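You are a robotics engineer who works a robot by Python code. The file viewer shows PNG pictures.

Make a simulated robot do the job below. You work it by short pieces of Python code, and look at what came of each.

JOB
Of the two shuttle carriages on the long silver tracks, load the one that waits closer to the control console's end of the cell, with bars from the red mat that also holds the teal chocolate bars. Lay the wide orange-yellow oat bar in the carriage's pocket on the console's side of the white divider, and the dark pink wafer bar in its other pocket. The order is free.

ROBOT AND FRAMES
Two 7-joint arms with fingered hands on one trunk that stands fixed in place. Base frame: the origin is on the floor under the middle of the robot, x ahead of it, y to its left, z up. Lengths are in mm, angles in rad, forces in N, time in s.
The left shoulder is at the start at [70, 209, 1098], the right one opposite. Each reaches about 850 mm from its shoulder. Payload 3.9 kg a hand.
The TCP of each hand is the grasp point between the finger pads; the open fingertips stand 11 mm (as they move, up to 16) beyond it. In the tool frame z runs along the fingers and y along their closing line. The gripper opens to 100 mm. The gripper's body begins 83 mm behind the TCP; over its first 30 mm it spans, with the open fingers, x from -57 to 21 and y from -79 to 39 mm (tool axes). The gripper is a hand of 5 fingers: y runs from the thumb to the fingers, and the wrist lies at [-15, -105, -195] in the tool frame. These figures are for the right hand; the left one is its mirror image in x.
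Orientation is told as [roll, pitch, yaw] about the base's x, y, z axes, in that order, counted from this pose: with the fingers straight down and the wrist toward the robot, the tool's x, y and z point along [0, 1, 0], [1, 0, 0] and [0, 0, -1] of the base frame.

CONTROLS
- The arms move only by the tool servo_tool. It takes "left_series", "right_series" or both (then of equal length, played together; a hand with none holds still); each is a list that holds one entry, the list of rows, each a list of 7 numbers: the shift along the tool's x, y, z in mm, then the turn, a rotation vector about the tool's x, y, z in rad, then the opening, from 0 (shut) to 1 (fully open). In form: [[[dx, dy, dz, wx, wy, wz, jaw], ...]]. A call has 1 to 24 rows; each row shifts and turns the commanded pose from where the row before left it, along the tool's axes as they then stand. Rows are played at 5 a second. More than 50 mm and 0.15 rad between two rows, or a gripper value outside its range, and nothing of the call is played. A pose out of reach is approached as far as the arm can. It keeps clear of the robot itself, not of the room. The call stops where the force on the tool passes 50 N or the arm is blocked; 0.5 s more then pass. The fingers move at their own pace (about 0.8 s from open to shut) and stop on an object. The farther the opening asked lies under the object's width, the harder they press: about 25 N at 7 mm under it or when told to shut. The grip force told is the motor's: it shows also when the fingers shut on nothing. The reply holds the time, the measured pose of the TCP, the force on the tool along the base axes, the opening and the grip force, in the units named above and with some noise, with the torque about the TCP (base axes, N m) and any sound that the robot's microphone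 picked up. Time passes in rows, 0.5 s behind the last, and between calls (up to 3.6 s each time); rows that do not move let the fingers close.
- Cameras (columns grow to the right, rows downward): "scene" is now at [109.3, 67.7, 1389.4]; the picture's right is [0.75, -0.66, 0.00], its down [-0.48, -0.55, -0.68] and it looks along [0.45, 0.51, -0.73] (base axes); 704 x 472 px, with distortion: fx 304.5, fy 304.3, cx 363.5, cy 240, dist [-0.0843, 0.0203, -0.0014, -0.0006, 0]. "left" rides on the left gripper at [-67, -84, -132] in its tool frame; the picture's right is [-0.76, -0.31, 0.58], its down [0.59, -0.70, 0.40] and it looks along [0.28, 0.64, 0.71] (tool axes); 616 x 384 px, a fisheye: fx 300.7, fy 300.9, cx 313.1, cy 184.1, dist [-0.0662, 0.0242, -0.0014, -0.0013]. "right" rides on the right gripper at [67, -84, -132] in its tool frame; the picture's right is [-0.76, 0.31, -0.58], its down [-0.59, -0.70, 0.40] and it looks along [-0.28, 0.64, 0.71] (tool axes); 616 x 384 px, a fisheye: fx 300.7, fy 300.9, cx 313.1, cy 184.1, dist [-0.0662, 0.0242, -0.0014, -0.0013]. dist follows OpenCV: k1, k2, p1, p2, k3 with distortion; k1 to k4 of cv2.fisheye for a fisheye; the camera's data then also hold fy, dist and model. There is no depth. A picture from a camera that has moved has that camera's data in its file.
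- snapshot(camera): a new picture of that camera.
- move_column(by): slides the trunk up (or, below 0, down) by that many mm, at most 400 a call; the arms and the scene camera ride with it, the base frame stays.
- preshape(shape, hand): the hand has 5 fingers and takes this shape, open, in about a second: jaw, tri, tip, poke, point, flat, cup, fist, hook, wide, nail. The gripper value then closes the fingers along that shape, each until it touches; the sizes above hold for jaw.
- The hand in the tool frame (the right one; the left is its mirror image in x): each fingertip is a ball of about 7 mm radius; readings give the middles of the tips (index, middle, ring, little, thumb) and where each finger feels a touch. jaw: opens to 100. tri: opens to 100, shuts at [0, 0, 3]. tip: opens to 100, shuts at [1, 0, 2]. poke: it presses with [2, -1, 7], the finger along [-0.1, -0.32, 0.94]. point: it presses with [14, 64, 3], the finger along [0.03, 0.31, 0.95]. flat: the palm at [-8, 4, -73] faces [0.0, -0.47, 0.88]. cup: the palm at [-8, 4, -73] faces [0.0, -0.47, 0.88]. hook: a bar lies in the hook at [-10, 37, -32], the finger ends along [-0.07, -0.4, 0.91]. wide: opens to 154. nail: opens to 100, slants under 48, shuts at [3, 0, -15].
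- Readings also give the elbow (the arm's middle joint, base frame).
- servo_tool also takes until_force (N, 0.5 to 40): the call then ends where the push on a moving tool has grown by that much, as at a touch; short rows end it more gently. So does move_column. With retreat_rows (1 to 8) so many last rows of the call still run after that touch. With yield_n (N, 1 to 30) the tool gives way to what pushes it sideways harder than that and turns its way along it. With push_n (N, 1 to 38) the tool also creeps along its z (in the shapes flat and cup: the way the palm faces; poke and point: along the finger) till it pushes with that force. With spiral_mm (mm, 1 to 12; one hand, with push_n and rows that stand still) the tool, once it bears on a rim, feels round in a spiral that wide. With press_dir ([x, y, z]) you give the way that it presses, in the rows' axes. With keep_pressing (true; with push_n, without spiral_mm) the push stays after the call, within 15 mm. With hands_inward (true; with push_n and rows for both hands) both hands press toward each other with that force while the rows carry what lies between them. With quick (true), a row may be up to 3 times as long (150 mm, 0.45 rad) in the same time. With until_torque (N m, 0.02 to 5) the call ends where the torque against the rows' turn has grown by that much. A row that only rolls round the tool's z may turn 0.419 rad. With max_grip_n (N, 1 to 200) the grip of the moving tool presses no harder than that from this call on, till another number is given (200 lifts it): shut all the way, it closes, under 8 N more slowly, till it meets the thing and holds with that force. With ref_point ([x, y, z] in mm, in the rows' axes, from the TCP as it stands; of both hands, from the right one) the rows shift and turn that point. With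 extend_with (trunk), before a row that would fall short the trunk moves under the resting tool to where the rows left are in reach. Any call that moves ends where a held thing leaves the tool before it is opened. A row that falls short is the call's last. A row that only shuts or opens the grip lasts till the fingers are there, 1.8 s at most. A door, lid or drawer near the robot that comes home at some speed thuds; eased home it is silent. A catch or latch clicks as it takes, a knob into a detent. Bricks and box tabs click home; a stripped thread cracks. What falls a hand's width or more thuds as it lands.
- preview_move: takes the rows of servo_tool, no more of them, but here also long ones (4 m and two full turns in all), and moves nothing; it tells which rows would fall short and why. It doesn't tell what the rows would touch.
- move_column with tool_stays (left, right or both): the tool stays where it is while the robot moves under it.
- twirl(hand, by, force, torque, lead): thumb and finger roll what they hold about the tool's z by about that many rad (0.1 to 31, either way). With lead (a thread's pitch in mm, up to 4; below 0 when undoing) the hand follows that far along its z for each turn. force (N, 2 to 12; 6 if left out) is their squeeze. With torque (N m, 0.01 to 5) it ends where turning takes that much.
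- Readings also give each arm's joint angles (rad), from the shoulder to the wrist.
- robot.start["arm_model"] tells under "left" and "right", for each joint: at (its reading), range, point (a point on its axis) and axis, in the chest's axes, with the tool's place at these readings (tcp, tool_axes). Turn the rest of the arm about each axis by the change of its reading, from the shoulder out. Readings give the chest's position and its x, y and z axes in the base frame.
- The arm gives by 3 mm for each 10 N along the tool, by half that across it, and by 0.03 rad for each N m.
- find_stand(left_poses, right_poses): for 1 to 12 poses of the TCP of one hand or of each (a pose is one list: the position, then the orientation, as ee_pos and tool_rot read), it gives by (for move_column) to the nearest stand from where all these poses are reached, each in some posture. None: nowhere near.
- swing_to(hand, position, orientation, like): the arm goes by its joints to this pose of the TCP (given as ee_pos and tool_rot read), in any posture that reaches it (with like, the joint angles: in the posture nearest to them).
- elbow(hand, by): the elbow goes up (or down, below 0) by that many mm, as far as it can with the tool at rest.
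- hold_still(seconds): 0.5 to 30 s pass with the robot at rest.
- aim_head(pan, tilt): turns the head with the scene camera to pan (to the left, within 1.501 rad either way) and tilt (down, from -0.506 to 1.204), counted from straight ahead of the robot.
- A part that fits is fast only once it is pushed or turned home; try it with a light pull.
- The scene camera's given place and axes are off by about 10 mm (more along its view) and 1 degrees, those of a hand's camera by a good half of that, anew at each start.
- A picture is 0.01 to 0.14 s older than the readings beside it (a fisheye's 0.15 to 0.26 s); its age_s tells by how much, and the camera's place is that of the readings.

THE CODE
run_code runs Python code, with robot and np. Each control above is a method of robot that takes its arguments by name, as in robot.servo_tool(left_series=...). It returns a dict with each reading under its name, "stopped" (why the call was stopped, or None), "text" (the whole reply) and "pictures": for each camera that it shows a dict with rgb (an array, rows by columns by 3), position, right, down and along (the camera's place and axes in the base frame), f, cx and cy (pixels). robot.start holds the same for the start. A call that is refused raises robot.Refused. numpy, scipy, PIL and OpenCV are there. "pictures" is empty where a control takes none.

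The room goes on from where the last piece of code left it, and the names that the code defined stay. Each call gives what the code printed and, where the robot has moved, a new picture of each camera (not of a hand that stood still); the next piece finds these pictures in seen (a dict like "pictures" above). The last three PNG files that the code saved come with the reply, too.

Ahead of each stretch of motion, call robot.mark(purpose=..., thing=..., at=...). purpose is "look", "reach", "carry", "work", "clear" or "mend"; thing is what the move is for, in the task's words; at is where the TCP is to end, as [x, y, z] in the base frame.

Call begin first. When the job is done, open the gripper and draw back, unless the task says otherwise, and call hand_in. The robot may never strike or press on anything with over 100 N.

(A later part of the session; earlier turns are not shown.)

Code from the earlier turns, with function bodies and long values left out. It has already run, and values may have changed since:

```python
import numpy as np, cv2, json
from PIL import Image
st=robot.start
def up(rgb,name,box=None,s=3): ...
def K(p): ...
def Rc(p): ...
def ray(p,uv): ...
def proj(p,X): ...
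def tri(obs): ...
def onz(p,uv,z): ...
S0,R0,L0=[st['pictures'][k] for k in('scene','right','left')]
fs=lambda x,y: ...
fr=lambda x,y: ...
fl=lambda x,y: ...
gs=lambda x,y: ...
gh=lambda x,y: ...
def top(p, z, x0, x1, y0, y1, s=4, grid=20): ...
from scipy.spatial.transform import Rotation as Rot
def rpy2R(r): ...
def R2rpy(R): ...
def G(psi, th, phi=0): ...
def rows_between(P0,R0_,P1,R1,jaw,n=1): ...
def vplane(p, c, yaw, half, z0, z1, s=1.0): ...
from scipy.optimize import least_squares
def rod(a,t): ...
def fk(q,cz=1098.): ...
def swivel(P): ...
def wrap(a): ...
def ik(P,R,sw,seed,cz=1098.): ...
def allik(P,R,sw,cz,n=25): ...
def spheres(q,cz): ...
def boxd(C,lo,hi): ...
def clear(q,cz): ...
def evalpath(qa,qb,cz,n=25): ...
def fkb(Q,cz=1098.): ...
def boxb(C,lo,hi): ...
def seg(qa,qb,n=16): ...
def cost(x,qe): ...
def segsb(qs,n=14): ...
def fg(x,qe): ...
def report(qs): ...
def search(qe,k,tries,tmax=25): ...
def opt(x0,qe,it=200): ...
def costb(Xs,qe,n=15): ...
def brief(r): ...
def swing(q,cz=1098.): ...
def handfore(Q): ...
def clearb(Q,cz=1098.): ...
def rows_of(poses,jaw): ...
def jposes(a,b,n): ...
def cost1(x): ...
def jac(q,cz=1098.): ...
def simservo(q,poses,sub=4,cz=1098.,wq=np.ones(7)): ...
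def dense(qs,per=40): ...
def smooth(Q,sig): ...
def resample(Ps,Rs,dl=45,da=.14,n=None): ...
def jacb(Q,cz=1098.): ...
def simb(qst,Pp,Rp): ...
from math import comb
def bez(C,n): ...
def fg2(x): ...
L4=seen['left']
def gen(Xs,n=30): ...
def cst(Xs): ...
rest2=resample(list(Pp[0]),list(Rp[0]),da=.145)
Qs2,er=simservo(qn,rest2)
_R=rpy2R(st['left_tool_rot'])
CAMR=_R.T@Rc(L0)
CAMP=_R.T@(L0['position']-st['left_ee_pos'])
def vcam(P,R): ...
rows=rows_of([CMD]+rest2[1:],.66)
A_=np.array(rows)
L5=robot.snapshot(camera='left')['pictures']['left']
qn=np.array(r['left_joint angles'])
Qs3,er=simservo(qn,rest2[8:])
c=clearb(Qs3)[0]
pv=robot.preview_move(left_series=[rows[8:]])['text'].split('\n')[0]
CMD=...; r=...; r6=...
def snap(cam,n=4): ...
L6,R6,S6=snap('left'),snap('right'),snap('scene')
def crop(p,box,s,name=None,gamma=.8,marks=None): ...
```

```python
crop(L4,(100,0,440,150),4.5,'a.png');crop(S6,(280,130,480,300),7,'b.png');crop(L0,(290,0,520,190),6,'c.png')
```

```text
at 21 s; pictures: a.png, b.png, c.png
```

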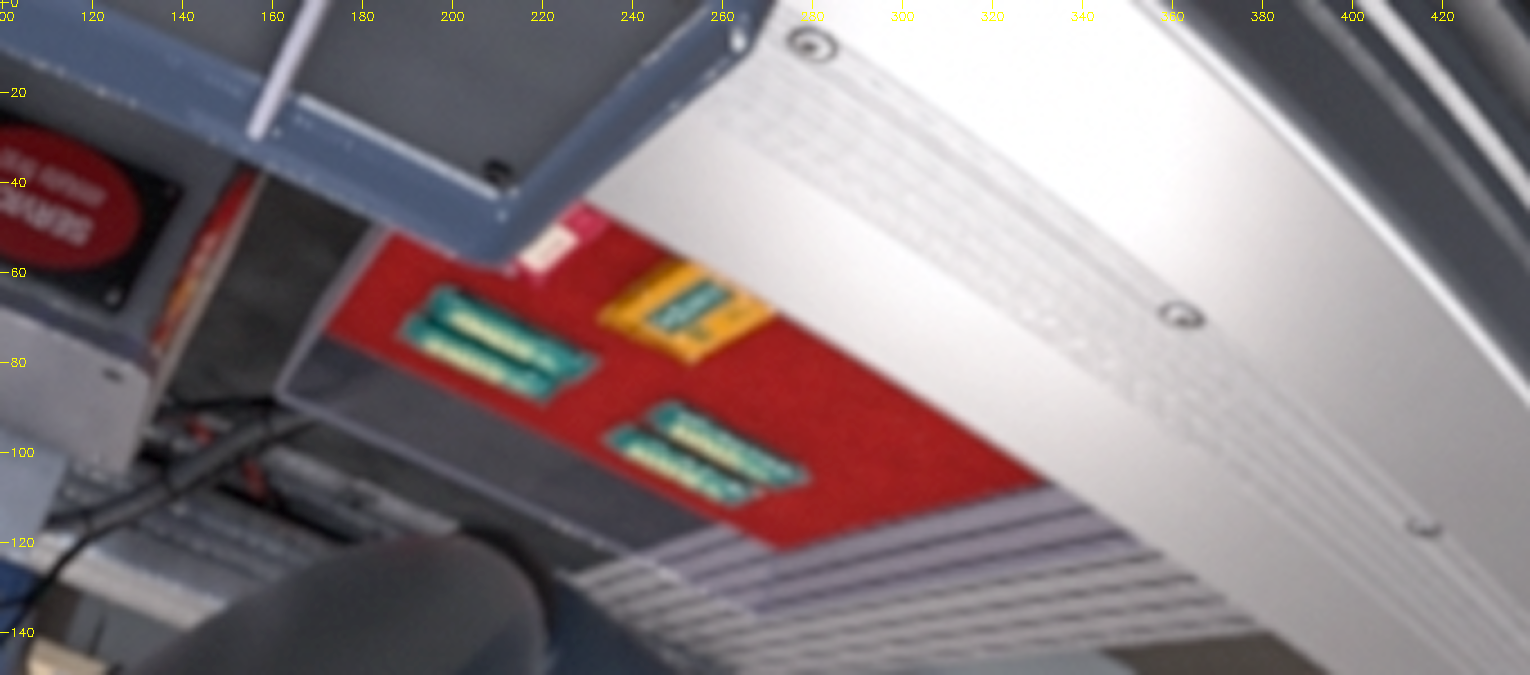

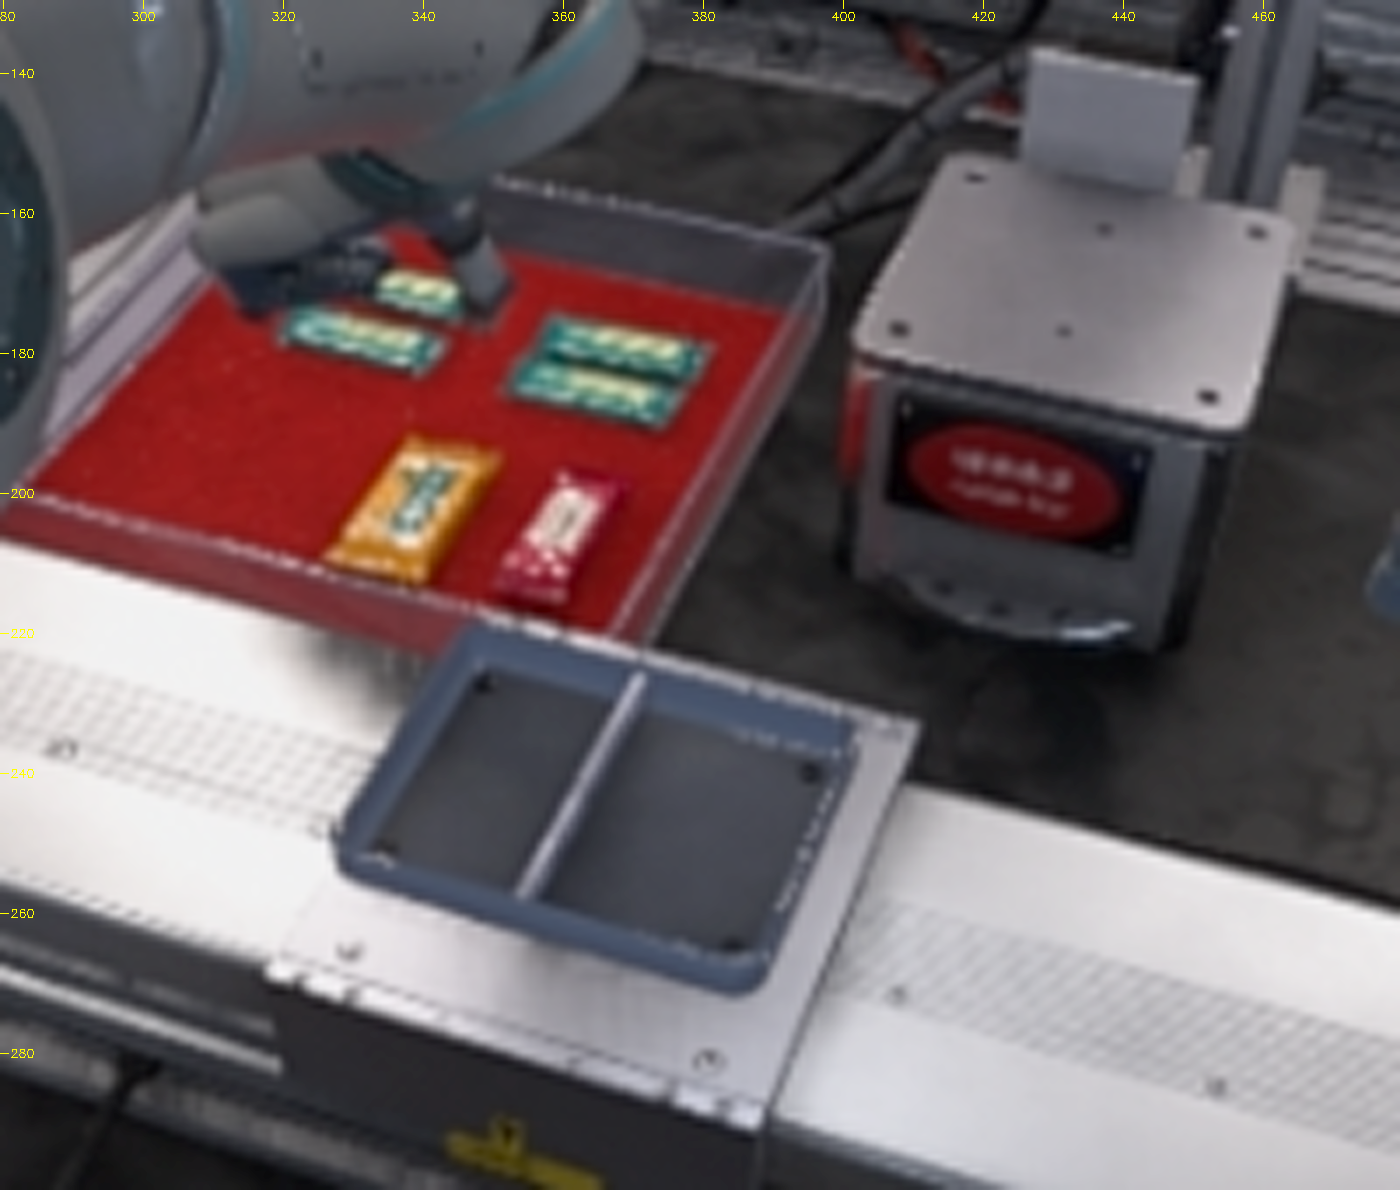

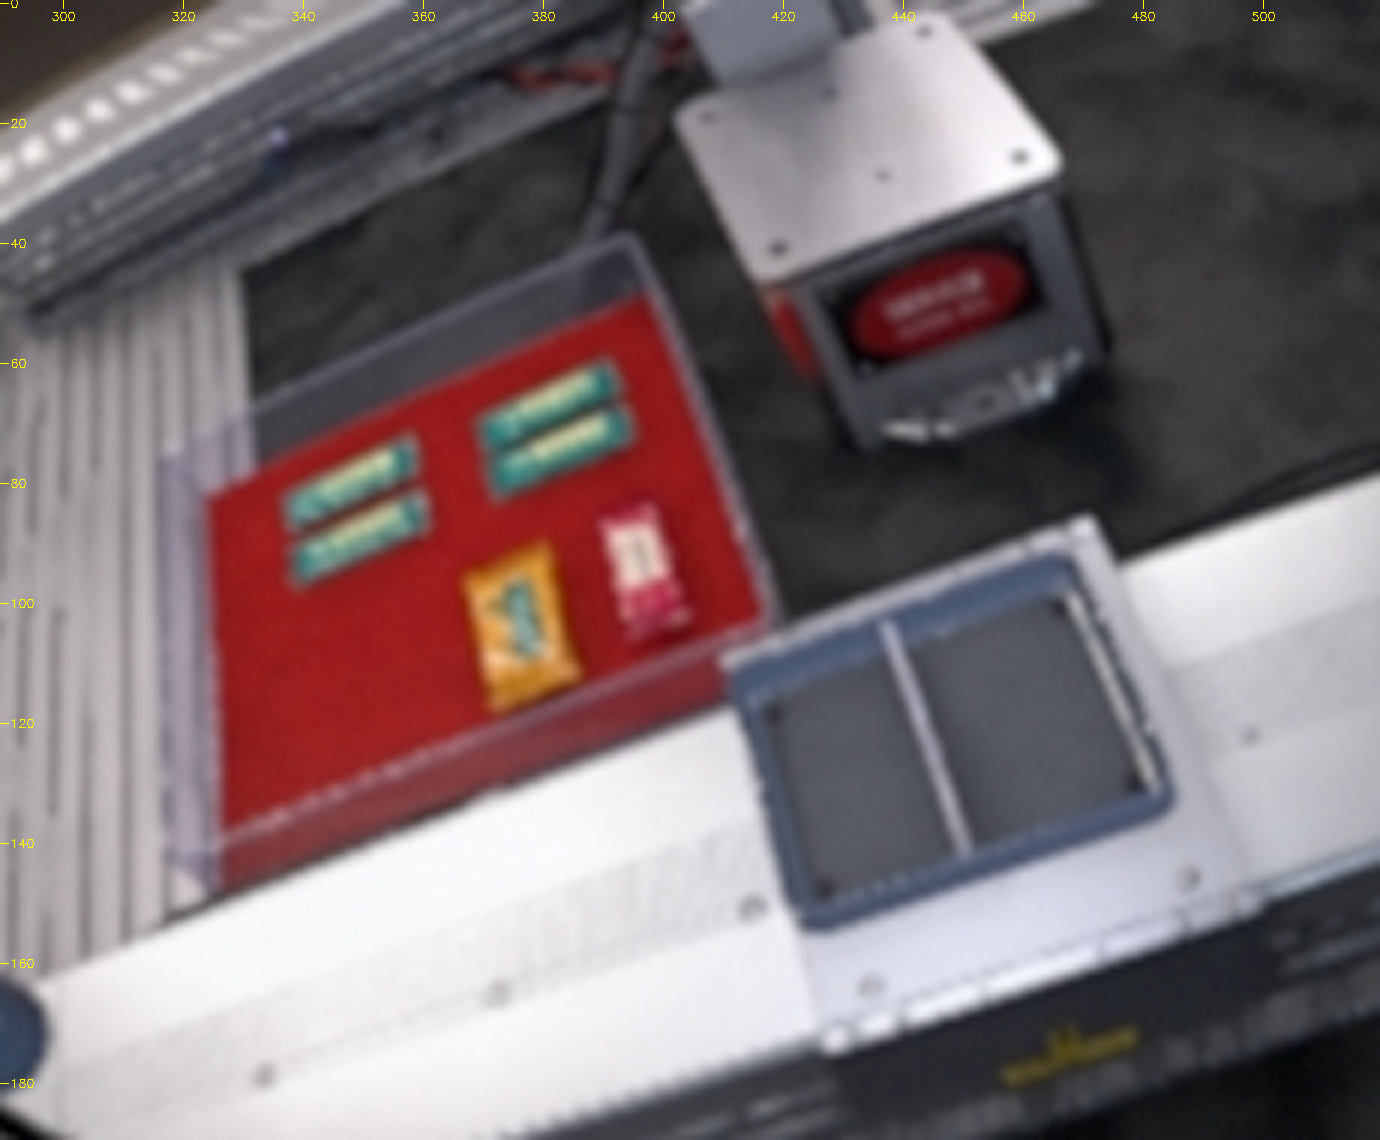

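```python
VIEWS={};OBS=[]
def addview(n,p,cam,x0,y0,s,d,sig=.6):
    VIEWS[n]=(p,cam)
    for k,(X,Y) in d.items(): OBS.append((n,k,np.array([x0+X/s-.5,y0+Y/s-.5]),sig))
addview('L6',L6,'l',250,80,4,dict(matFL=(667,128),matFR=(1252,703),topFR=(1325,640),topFL=(672,38),oFL=(524,673),oFR=(625,803),oNL=(222,847),pFL=(708,878),pFR=(787,985),pNL=(388,1072),pNR=(457,1190),plFL=(655,940),plFR=(690,1020),plNL=(527,1018),plNR=(550,1100),olFL=(505,765),olFR=(533,805),
 t1NL=(497,347),t1FL=(577,302),t1NR=(657,532),t1FR=(742,475),t2NL=(612,290),t2FL=(683,244),t2NR=(776,455),t2FR=(852,402),t3NL=(737,635),t3NR=(922,870),t4FL=(908,506),t4FR=(1100,705)))
addview('L5',L5,'l',0,0,4,dict(sNL=(229,175),sFL=(456,409),sFR=(117,719),divF=(324,611),tr0=(412,63),topNR=(601,408),matFL=(1297,366),topFL=(1343,410),oNL=(983,192),oNR=(866,256),oFL=(1018,330),oFR=(924,391),pNL=(802,305),pNR=(726,355),pFL=(858,424),pFR=(795,460),plNL=(820,371),plNR=(772,394),plFL=(842,418),plFR=(802,439),olFL=(970,336),olFR=(942,349),t1NL=(1220,292),t1NR=(1065,370),t1FR=(1070,404),t2FL=(1217,375),t2FR=(1080,452),t3NL=(987,412)))
addview('R6',R6,'r',70,0,4.5,dict(sFL=(453,290),sNL=(241,353),sNR=(394,644),sFR=(616,551),divF=(562,369),divN=(270,466),plateNL=(135,413),plateNR=(282,728),tr1=(165,140),trm=(507,797),oNL=(537,188),oNR=(585,248),oFL=(683,162),oFR=(722,213),pNL=(622,287),pNR=(660,329),pFL=(757,255),pFR=(785,297),t3NL=(770,183),t3NR=(848,282),t4FR=(933,266),t1NL=(670,55),t1NR=(737,139),t2FR=(832,128),topNR=(636,366),topFR=(1066,268),ped1=(1045,319),ped2=(1219,542),ped3=(1346,479),ped4=(1194,287),ped5=(1159,417)))
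addview('L4',L4,'l',100,0,4.5,dict(sFL=(498,174),divF=(255,136),tr0=(811,45),tr1=(1181,315),tr2=(1424,524),matFL=(783,551),matFR=(322,334),topFR=(278,396),oFL=(692,364),oFR=(598,317),t3NL=(600,360),t3NR=(440,286),t4FR=(398,332),t4FL=(545,403),t1NL=(810,475),t1NR=(664,402),t2FR=(604,440),t2FL=(742,506),ped1=(113,374)),.9)
addview('S6',S6,'s',280,130,7,dict(sFL=(485,683),sNL=(385,848),sNR=(733,943),sFR=(811,772),divF=(640,675),divN=(522,895),plateNL=(348,951),plateNR=(708,1060),tr1=(62,747),trm=(897,993),ped1=(899,329),ped2=(1209,397),ped3=(1258,233),ped4=(975,178),ped5=(1064,331),topFR=(825,246),matFR=(787,312),oFL=(406,436),oFR=(502,452),oNL=(327,560),oNR=(425,583),pFL=(560,468),pFR=(627,480),pNR=(565,603),t3NL=(505,393),t3NR=(665,427),t4FR=(713,345),t4FL=(547,316),t1NL=(278,343),t1NR=(425,375)))
addview('L0',L0,'l',290,0,6,dict(sFL=(773,710),sNL=(824,888),sNR=(1133,781),sFR=(1056,611),divF=(887,624),divN=(965,854),plateNL=(872,986),plateNR=(1189,878),tr0=(752,908),tr1=(499,994),tr2=(265,1076),trm=(1250,736),ped1=(779,248),ped2=(1020,157),ped3=(924,32),ped4=(709,118),ped5=(882,175),matFL=(205,497),matFR=(648,294),topFR=(631,234),topFL=(160,455),topNR=(771,622),oFL=(462,571),oFR=(548,540),oNL=(494,713),oNR=(581,680),pFL=(599,515),pFR=(654,499),pNL=(627,643),pNR=(689,622)))
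# left fingertips seen by the left camera (tool frame)
TIPS=[(np.array([-0.7,40.5,3.0]),np.array([250+170/4-.5,80+465/4-.5])),(np.array([0.3,-41.1,3.5]),np.array([250+348/4-.5,80+920/4-.5]))]
def corr(p,m,v=None):
    d=dict(p);M=Rc(p);pos=p['position']+M@m[:3];M=M@Rot.from_rotvec(m[3:]).as_matrix()
    if v is not None: pos=pos+v[:3];M=Rot.from_rotvec(v[3:]).as_matrix()@M
    d.update(position=pos,right=M[:,0],down=M[:,1],along=M[:,2]);return d
def BA(verbose=True):
    global PTS,MOUNT,VC
    vn=list(VIEWS);cnt={}
    for o in OBS: cnt[o[1]]=cnt.get(o[1],0)+1
    pn=[k for k in cnt if cnt[k]>1];X0=np.array([tri([(VIEWS[o[0]][0],o[2]) for o in OBS if o[1]==k])[0] for k in pn])
    per={v:[o for o in OBS if o[0]==v and o[1] in pn] for v in vn};idx={v:[pn.index(o[1]) for o in per[v]] for v in vn}
    UV={v:np.array([o[2] for o in per[v]]) for v in vn};SG={v:np.array([o[3] for o in per[v]])[:,None] for v in vn}
    ms=np.array([[4,4,4,.008,.008,.008]]*2+[[7,7,10,.014,.014,.014]]);vs=np.array([.6,.6,.6,.002,.002,.002])
    def un(x): return dict(zip('lrs',x[:18].reshape(3,6)*ms)),x[18:18+6*len(vn)].reshape(-1,6)*vs,x[18+6*len(vn):].reshape(-1,3)
    def f(x):
        m,v,X=un(x);e=[x[:18+6*len(vn)]]
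        for i,n in enumerate(vn): e.append(((proj(corr(VIEWS[n][0],m[VIEWS[n][1]],v[i]),X[idx[n]])-UV[n])/SG[n]).ravel())
        c=corr(vcam(np.zeros(3),np.eye(3)),m['l'])
        for t,uv in TIPS: e.append((proj(c,t)[0]-uv)/2.)
        for grp in LEVEL:
            z=X[[pn.index(k) for k in grp if k in pn],2];e.append((z-z.mean())/.5)
        return np.concatenate(e)
    s=least_squares(f,np.r_[np.zeros(18+6*len(vn)),X0.ravel()],loss='soft_l1',f_scale=1.5,max_nfev=40)
    MOUNT,v,X=un(s.x);PTS=dict(zip(pn,X));VC={n:corr(VIEWS[n][0],MOUNT[VIEWS[n][1]],v[i]) for i,n in enumerate(vn)}
    sd=np.sqrt(np.diag(np.linalg.inv(s.jac.T@s.jac)))[18+6*len(vn):].reshape(-1,3)
    print({k:np.r_[m[:3].round(1),np.degrees(m[3:]).round(2)].tolist() for k,m in MOUNT.items()})
    for n in vn:
        e=proj(VC[n],X[idx[n]])-UV[n];print(n,np.sqrt((e**2).mean()).round(2),[(o[1],x.round(1).tolist()) for o,x in zip(per[n],e) if np.abs(x).max()>1.6])
    c=corr(vcam(np.zeros(3),np.eye(3)),MOUNT['l']);print('tips',[(proj(c,t)[0]-uv).round(1) for t,uv in TIPS])
    if verbose:
        for k,x,d in zip(pn,X,sd): print(k,x.round(1),d.round(1))
LEVEL=[['sFL','sNL','sNR','sFR'],['tr0','tr1','tr2','trm'],['ped1','ped2','ped3','ped4'],['matFL','matFR'],['topFL','topFR','topNR'],['divF','divN']]
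BA()
```

```text
{'l': [1.9, -0.6, 0.9, 0.32, 0.48, -0.29], 'r': [2.1, -1.6, 13.3, 0.46, 0.17, 0.06], 's': [-1.9, -4.5, -4.8, -0.01, 0.39, 0.82]}
L6 0.3 []
L5 0.48 [('pFL', [1.6, 0.0])]
R6 0.41 []
L4 0.61 [('t2FL', [-2.0, -0.1])]
S6 0.5 [('matFR', [2.8, 0.4])]
L0 0.41 []
tips [array([-0.9, -2.3]), array([-2.9,  0.3])]
matFL [955.5 602.8 810.3] [2.9 2.6 2.5]
matFR [974.5 317.4 810.5] [2.9 1.5 2.5]
topFR [983.1 313.5 843.6] [2.4 1.4 1.9]
topFL [964.3 611.2 843.4] [2.6 2.4 1.9]
oFL [798.7 442.  818. ] [1.4 1.4 1.9]
oFR [802.9 398.1 819.2] [1.4 1.2 1.9]
oNL [712.5 436.7 814.9] [1.2 1.3 1.7]
pFL [812.2 371.8 812.6] [1.5 1.3 2.1]
pFR [815.2 339.9 810.4] [1.7 1.3 2.4]
pNL [725.9 366.4 813.6] [1.3 1.2 1.7]
pNR [728.  333.7 814.4] [1.3 1.3 1.8]
plFL [792.6 364.7 818.5] [1.4 1.2 2.2]
plFR [790.5 344.2 818. ] [1.4 1.3 2.4]
plNL [758.9 363.2 818.3] [1.3 1.2 2. ]
plNR [754.8 343.1 819.4] [1.3 1.2 2. ]
olFL [782.4 421.3 820.4] [1.4 1.3 2. ]
olFR [783.7 409.5 818.6] [1.4 1.3 2.1]
t1NL [846.5 542.7 812.8] [1.9 1.9 2.2]
t1NR [852.2 462.7 811.6] [1.8 1.5 2.2]
t1FR [884.6 465.8 809.5] [2.2 1.7 2.7]
t2FL [922.6 549.1 811.4] [2.7 2.4 2.7]
t2FR [928.9 467.9 811.1] [2.6 1.8 2.6]
t3NL [853.9 424.5 810.7] [1.8 1.4 2.2]
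t3NR [858.5 343.4 813. ] [1.7 1.2 2.3]
t4FL [919.6 429.8 811.9] [2.8 1.7 3.2]
t4FR [930.1 348.6 810.8] [2.5 1.3 2.7]
sNL [497.1 280.5 921.8] [1.3 1.1 1.4]
sFL [573.1 285.3 922. ] [1.5 1.1 1.4]
sFR [579.1 175.3 921.5] [1.7 1.3 1.4]
divF [588.3 237.  931. ] [1.6 1.1 1.4]
tr0 [510.2 310.4 904.3] [1.4 1.1 1.6]
topNR [684.9 294.4 843.4] [1.8 1.2 1.9]
oNR [720.2 393.  811.5] [2.7 1.6 2.8]
sNR [503.8 170.3 921.8] [1.6 1.3 1.5]
divN [488.3 230.5 931. ] [1.5 1.3 1.5]
plateNL [458.6 271.6 919.4] [1.7 1.7 2.6]
plateNR [466.  161.6 918.5] [1.9 1.4 2.7]
tr1 [503.1 406.2 904.5] [1.5 1.7 1.6]
trm [520.1 124.4 904.4] [1.9 1.4 1.7]
ped1 [830.7 231.2 915.3] [3.3 1.5 2.4]
ped2 [838.7 108.3 915.3] [3.6 1.6 2.5]
ped3 [965.2 115.9 915.2] [4.5 1.8 2.5]
ped4 [956.  239.4 915.3] [4.1 1.9 2.5]
ped5 [860.  172.  913.6] [6.8 2.  4.7]
tr2 [496.3 501.1 904.3] [1.7 2.4 1.7]
at 21 s; pictures: none, as the robot has not moved
```

```python
Image.fromarray(np.hstack([top(VC[n],814,670,850,290,470,3) for n in ('L6','L5','R6')])).save('a.png')
Image.fromarray(np.hstack([top(VC[n],920,470,610,150,310,3.3,10*2) for n in ('S6','L5','R6')])).save('b.png')
Image.fromarray(np.hstack([top(VC[n],935,470,610,150,310,3.3,10*2) for n in ('S6','L5','R6')])).save('c.png')
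qn=np.array(r6['left_joint angles'])
def line(Pa,Ra,Pb,Rb,n):
    rv=Rot.from_matrix(Ra.T@Rb).as_rotvec();return [(np.array(Pa)+(np.array(Pb,float)-Pa)*t,Ra@Rot.from_rotvec(rv*t).as_matrix()) for t in np.linspace(0,1,n+1)]
for psi,th in ((93.5,24),(93.5,26),(92,25)):
  for Pg in ([757,417.5,815],[769,353,815]):
    Rg=G(psi,th);ps=line(*CMD,np.array(Pg)+[0,0,35],Rg,4)+line(np.array(Pg)+[0,0,35.],Rg,Pg,Rg,3)[1:]
    Qs,er=simservo(qn,ps);print(psi,th,Pg,robot.preview_move(left_series=[rows_of(ps,.58)])['text'].split('\n')[0],Qs[-1].round(2),clearb(Qs)[0].min(0).round())
```

```text
93.5 24 [757, 417.5, 815] every row is in reach [ 1.69  0.19  0.07  0.55  1.92  1.02 -1.3 ] [ 65. 233. 197.  19. 137. 254. 398. 106.]
93.5 24 [769, 353, 815] every row is in reach [ 1.64  0.08  0.08  0.46  1.91  1.14 -1.3 ] [ 65. 233. 197.  22. 116. 251. 398. 106.]
93.5 26 [757, 417.5, 815] every row is in reach [ 1.73  0.19  0.05  0.64  1.89  0.96 -1.2 ] [ 65. 233. 197.  15. 136. 256. 398. 106.]
93.5 26 [769, 353, 815] every row is in reach [ 1.69  0.08  0.06  0.56  1.89  1.07 -1.19] [ 65. 233. 197.  18. 114. 252. 398. 106.]
92 25 [757, 417.5, 815] every row is in reach [ 1.73  0.2   0.06  0.63  1.9   0.95 -1.24] [ 65. 233. 197.  17. 137. 256. 398. 106.]
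92 25 [769, 353, 815] every row is in reach [ 1.69  0.08  0.07  0.56  1.9   1.06 -1.23] [ 65. 233. 197.  20. 116. 253. 398. 106.]
at 21 s; pictures: scene, a.png, b.png, c.png
```

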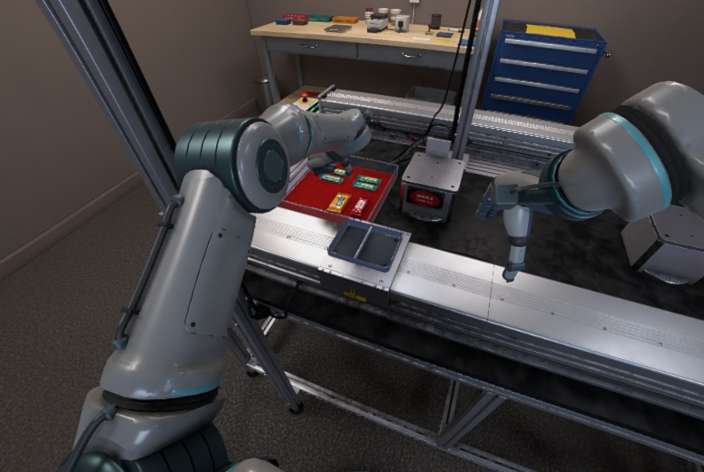

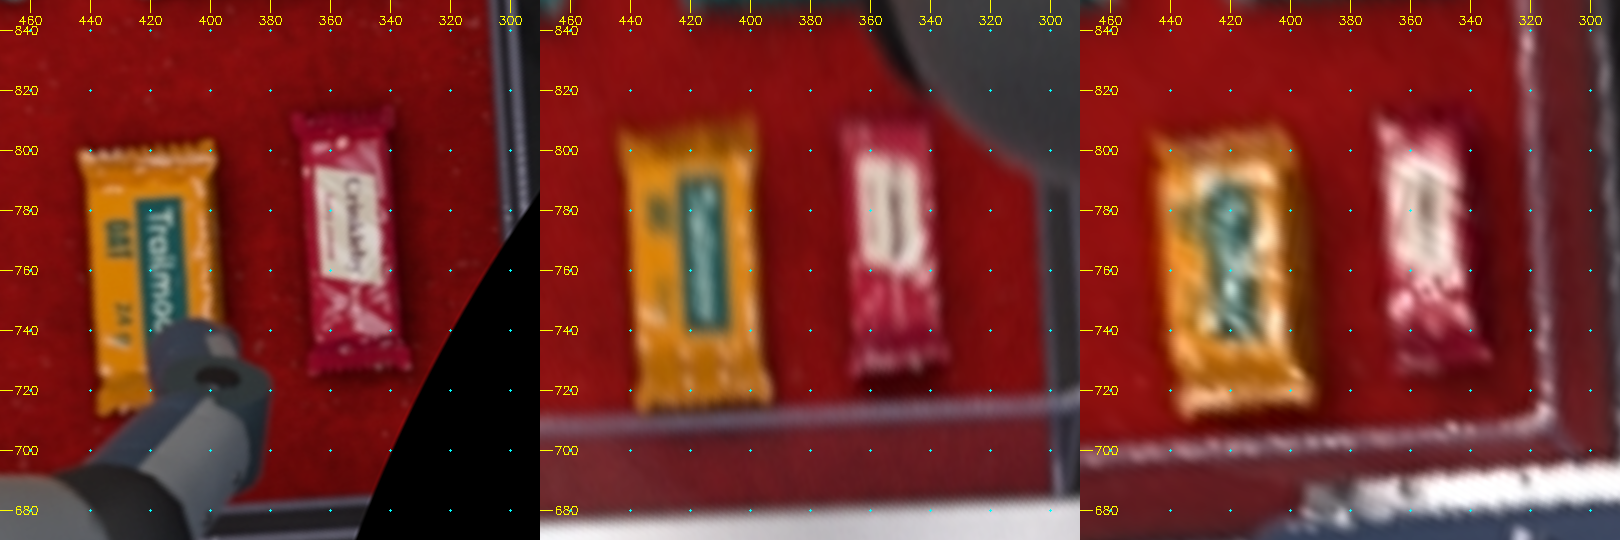

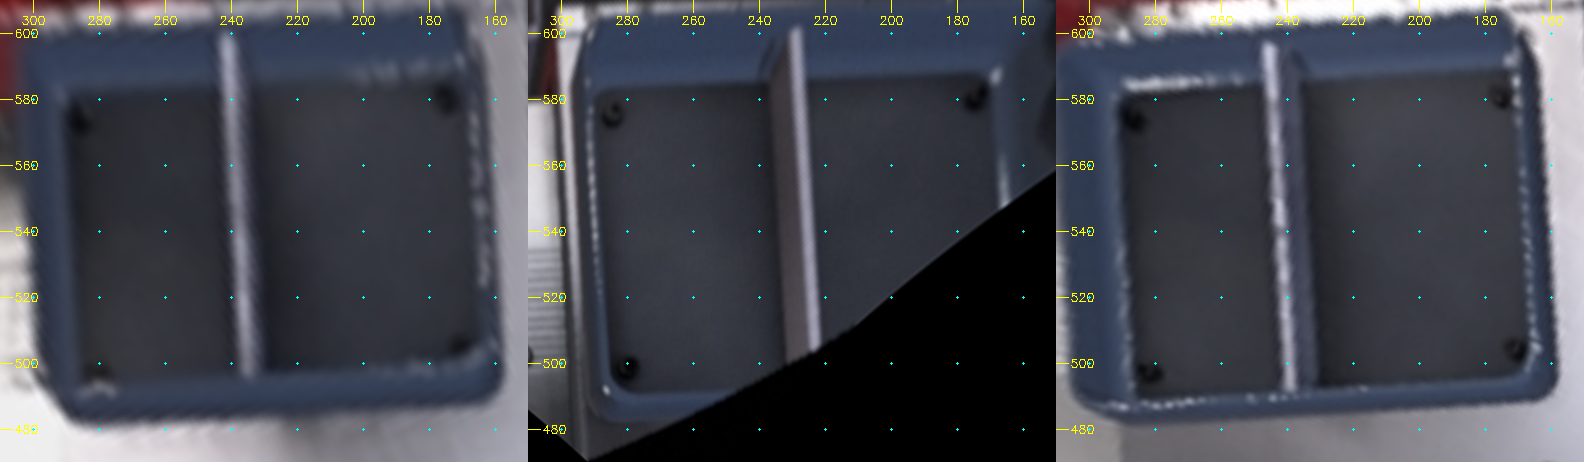

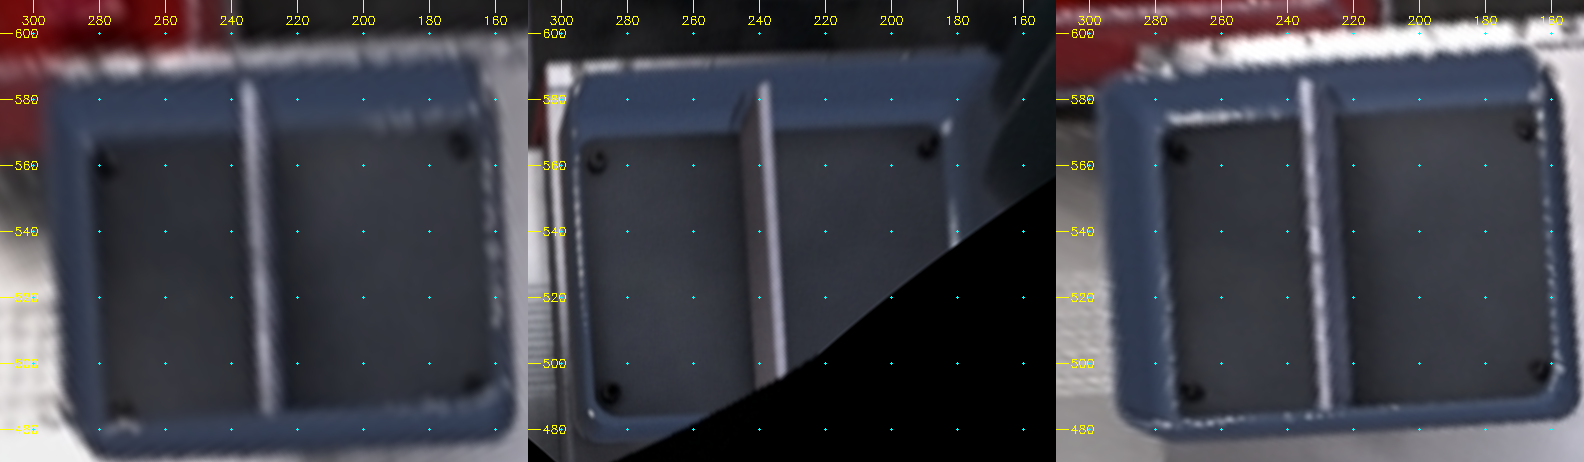

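```python
def cur(r): return np.array(r['left_ee_pos']),rpy2R(r['left_tool_rot'])
def curve(pts,Ra,Rb,n,ease=True):
    C=np.array(pts,float);d=len(C)-1;t=np.linspace(0,1,n+1)
    if ease: t=.5*t+.5*(1-np.cos(np.pi*t))/2
    B=np.stack([comb(d,i)*t**i*(1-t)**(d-i) for i in range(d+1)],1);rv=Rot.from_matrix(Ra.T@Rb).as_rotvec()
    return [(p,Ra@Rot.from_rotvec(rv*x).as_matrix()) for p,x in zip(B@C,t)]
def go(ps,jaw,**kw):
    global CMD,r
    r=robot.servo_tool(left_series=[rows_of(ps,jaw)],**kw);brief(r)
    CMD=ps[-1] if r['stopped'] is None else cur(r)
    return r
Rg=G(93.3,25)
robot.mark(purpose="reach",thing="oat bar",at=[756.6,418.3,817])
go(curve([CMD[0],[756.6,418.3,900],[756.6,418.3,838]],CMD[1],Rg,5),np.linspace(.64,.58,5));r7=r
L7,R7=snap('left'),snap('right')
cl=corr(L7,MOUNT['l']);cr=corr(R7,MOUNT['r'])
P_,R_=cur(r);tips=P_+np.array(r['left_fingertips'])@R_.T;print(tips.round(1))
mk=np.vstack([tips,[PTS[k] for k in ('oFL','oFR','oNL','pFL','pNL','pFR')],tips[[0,4]]*[1,1,0]+[0,0,807]])
crop(L7,(220,100,560,384),4,'a.png',marks=proj(cl,mk));crop(R7,(150,0,290,100),9,'b.png',marks=proj(cr,mk))
```

```text
stopped None
time 22.2
left_ee_pos [758.5, 419.1, 837.8]
left_tool_rot [-0.435, 0.004, 1.629]
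left_wrist_force [-0.5, -0.7, -0.3]
left_moment [0.02, 0.02, 0.04]
left_finger_gap 61.0
left_grasp_force 0.1
left_fingertips [[0.0, 36.1, 4.0], [8.8, -12.0, -31.5], [24.5, -16.1, -41.1], [32.5, -15.9, -49.2], [-0.2, -36.6, 3.3]]
left_joint angles [1.756, 0.206, 0.094, 0.614, 1.873, 1.019, -1.283]
left_elbow [351.7, 264.0, 1121.2]
chest position [0.4, 0.1, 1097.3]
["left joints allow a turn about the tool's z of: [0.698, -0.175]"]
[[758.1 455.2 834. ]
 [738.  406.  862.7]
 [720.  400.8 864.8]
 [709.3 400.4 868.8]
 [762.2 382.6 835. ]]
at 22 s; pictures: scene, left, a.png, b.png
```

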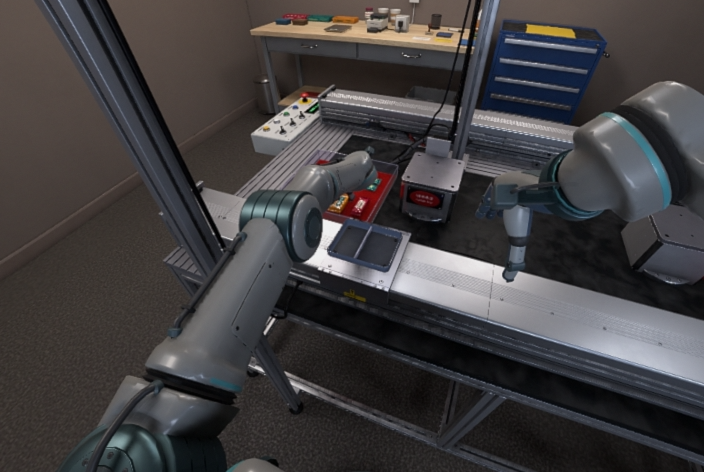

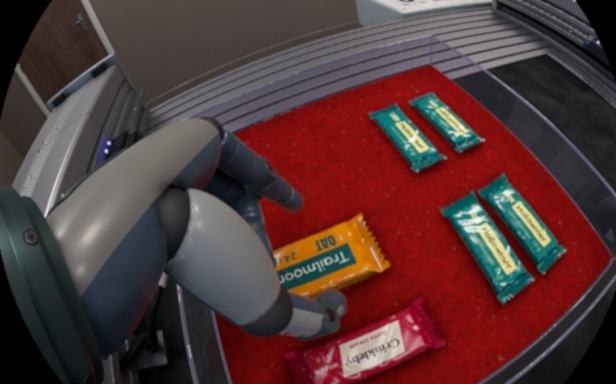

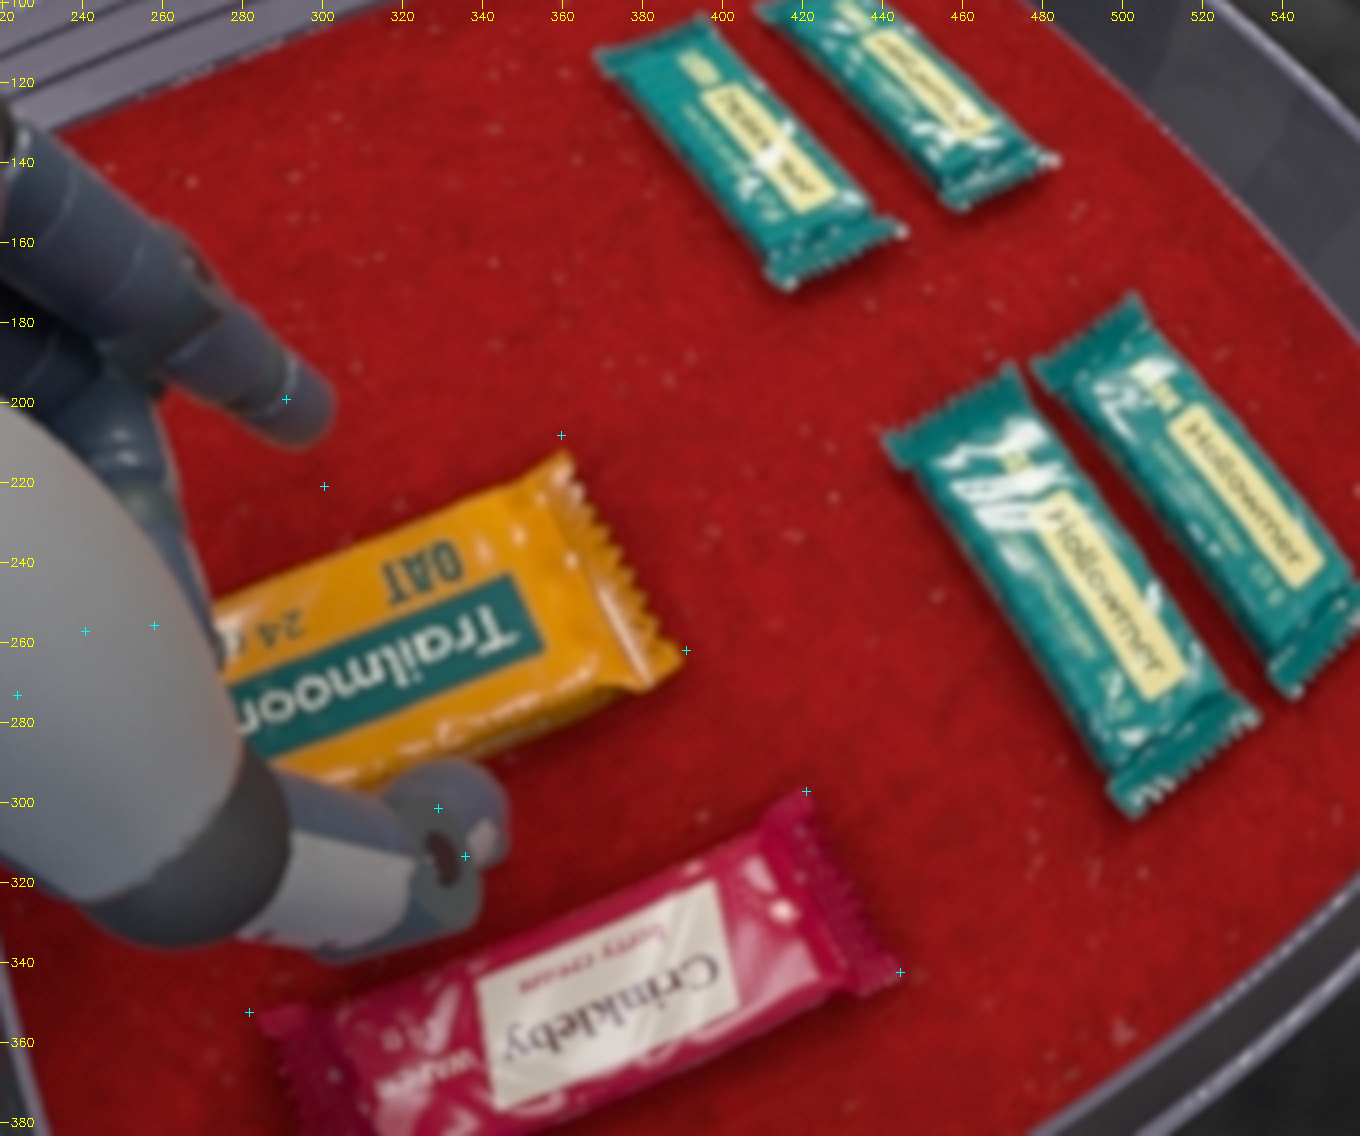

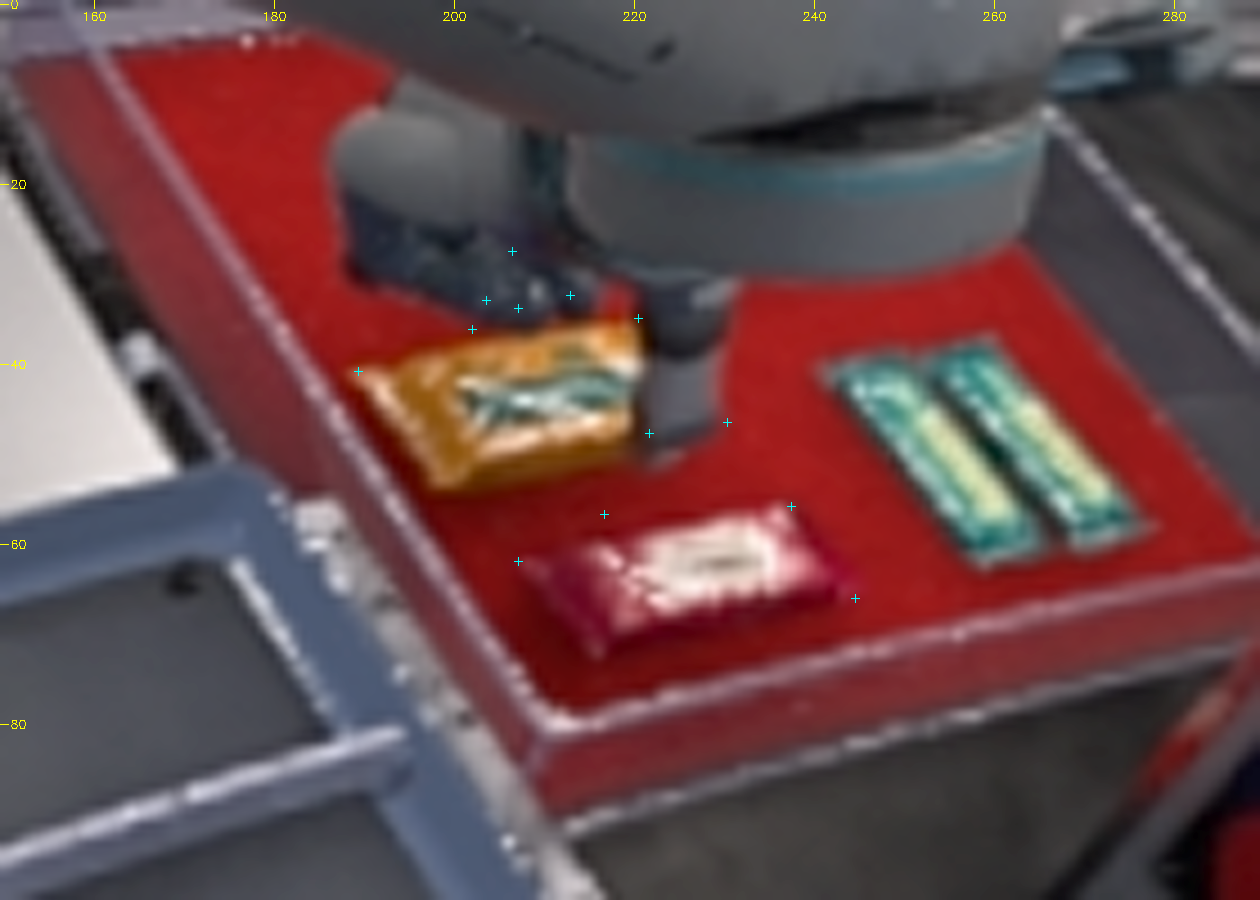

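```python
addview('L7',L7,'l',220,100,4,dict(oFL=(566,451),oFR=(686,660),olFL=(513,571),olFR=(545,651),pFL=(806,792),pFR=(897,985),pNL=(260,1018),plFL=(714,879),plFR=(738,1004),plNL=(474,978),plNR=(498,1110),t1NL=(593,53),t1NR=(785,292),t1FR=(908,231),t2FR=(1060,160),t2NR=(958,210),t3NL=(882,437),t3NR=(1132,818),t4FL=(1135,292)))
TIPS+=[(np.array([0,36.1,4.0]),np.array([220+293/4-.5,100+405/4-.5])),(np.array([-.2,-36.6,3.3]),np.array([220+452/4-.5,100+815/4-.5]))]
BA(False)
for k in ('matFL','matFR','topNR','topFR','oFL','oFR','oNL','oNR','olFL','olFR','pFL','pFR','pNL','pNR','plFL','plNR','t3NL','t3NR','sNL','sFL','sFR','sNR','divF','divN'): print(k,PTS[k].round(1))
Image.fromarray(np.hstack([top(VC[n],814,690,830,290,470,4,10*2) for n in ('L6','L7')])).save('a.png')
```

```text
{'l': [1.7, -1.2, 0.3, 0.32, 0.52, -0.16], 'r': [2.0, -0.9, 13.5, 0.4, 0.12, 0.04], 's': [-1.6, -4.2, -5.2, -0.08, 0.38, 0.83]}
L6 0.49 [('plFR', [-0.5, -1.9])]
L5 0.51 [('pFL', [2.0, -0.1])]
R6 0.41 []
L4 0.61 [('t2FL', [-2.0, -0.2])]
S6 0.5 [('matFR', [2.8, 0.4])]
L0 0.41 []
L7 0.33 []
tips [array([-0.8, -1.3]), array([-2.7,  0.9]), array([ 0.4, -0.1]), array([-1.1, -0.7])]
matFL [956.3 603.7 807.7]
matFR [975.7 317.4 807.8]
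topNR [685.1 294.1 841.2]
topFR [984.  313.4 841.3]
oFL [799.5 442.3 815.1]
oFR [803.2 398.2 817. ]
oNL [712.6 436.9 812.7]
oNR [720.2 393.1 809.4]
olFL [783.4 422.1 818. ]
olFR [784.1 409.1 815.6]
pFL [813.1 372.5 810.1]
pFR [814.7 339.  809.2]
pNL [726.2 366.5 811.2]
pNR [728.2 333.7 812.2]
plFL [794.5 364.8 814.9]
plNR [755.8 342.8 816.2]
t3NL [853.7 424.9 808.9]
t3NR [859.4 343.6 810.5]
sNL [496.6 280.1 920.6]
sFL [572.7 285.  920.7]
sFR [578.7 174.8 920.2]
sNR [503.4 169.9 920.6]
divF [588.  236.6 929.7]
divN [487.9 230.2 929.7]
at 22 s; pictures: a.png
```

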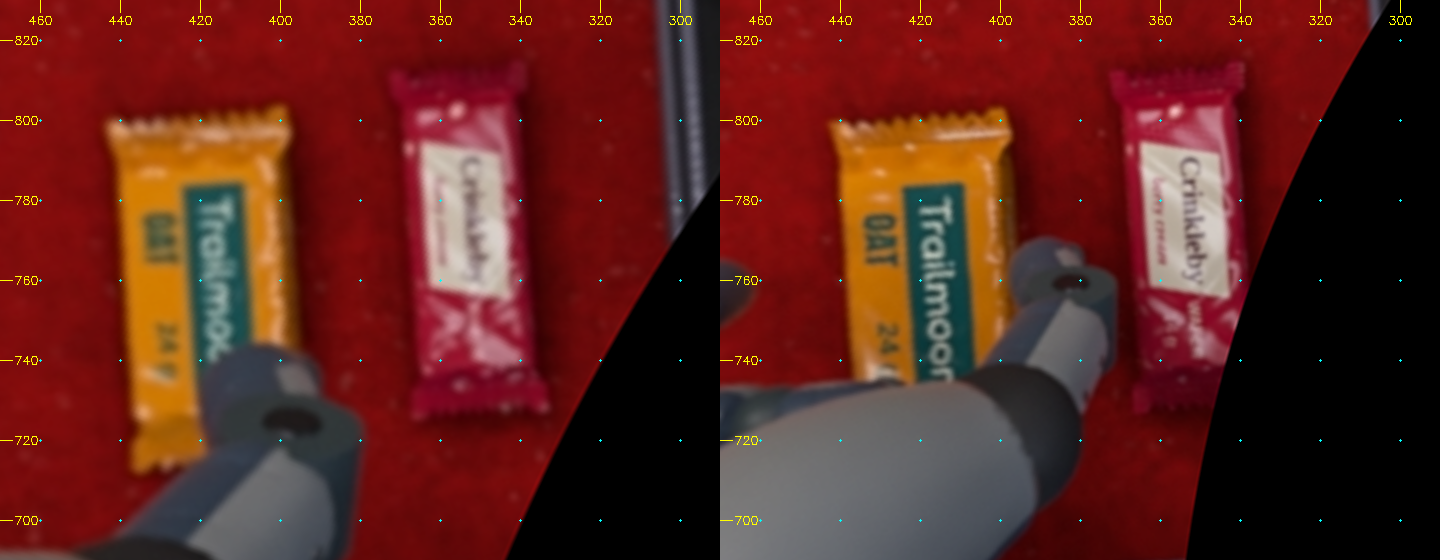

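```python
P_,R_=cur(r7);tgt=np.array([757.0,417.5])
zs=[833,828,823.5,820.5,818.5,817.2,816.1,815,814,813,812,811,812.2]
ps=[(P_,R_)]+[(np.r_[tgt+(P_[:2]-tgt)*max(0,1-(i+1)/2),z],R_) for i,z in enumerate(zs)]
robot.mark(purpose="reach",thing="oat bar",at=[757,417.5,816])
go(ps,.58,until_force=2.5,retreat_rows=1);r8=r
L8,R8=snap('left'),snap('right')
crop(L8,(220,100,560,384),4,'a.png');crop(R8,(150,0,290,100),9,'b.png')
```

```text
stopped None
time 25.2
left_ee_pos [757.1, 416.9, 818.2]
left_tool_rot [-0.435, 0.004, 1.629]
left_wrist_force [-0.1, -0.2, 0.1]
left_moment [-0.02, 0.03, 0.0]
left_finger_gap 59.5
left_grasp_force 0.0
left_fingertips [[0.0, 36.1, 4.0], [8.8, -12.0, -31.5], [24.5, -16.1, -41.1], [32.5, -15.9, -49.2], [-0.2, -36.6, 3.3]]
left_joint angles [1.714, 0.204, 0.101, 0.597, 1.862, 1.0, -1.251]
left_elbow [352.5, 266.7, 1109.5]
chest position [0.4, 0.1, 1097.3]
["left joints allow a turn about the tool's z of: [0.698, 0.0]", 'a touch in row 10; it went on from row 13']
at 25 s; pictures: scene, left, a.png, b.png
```

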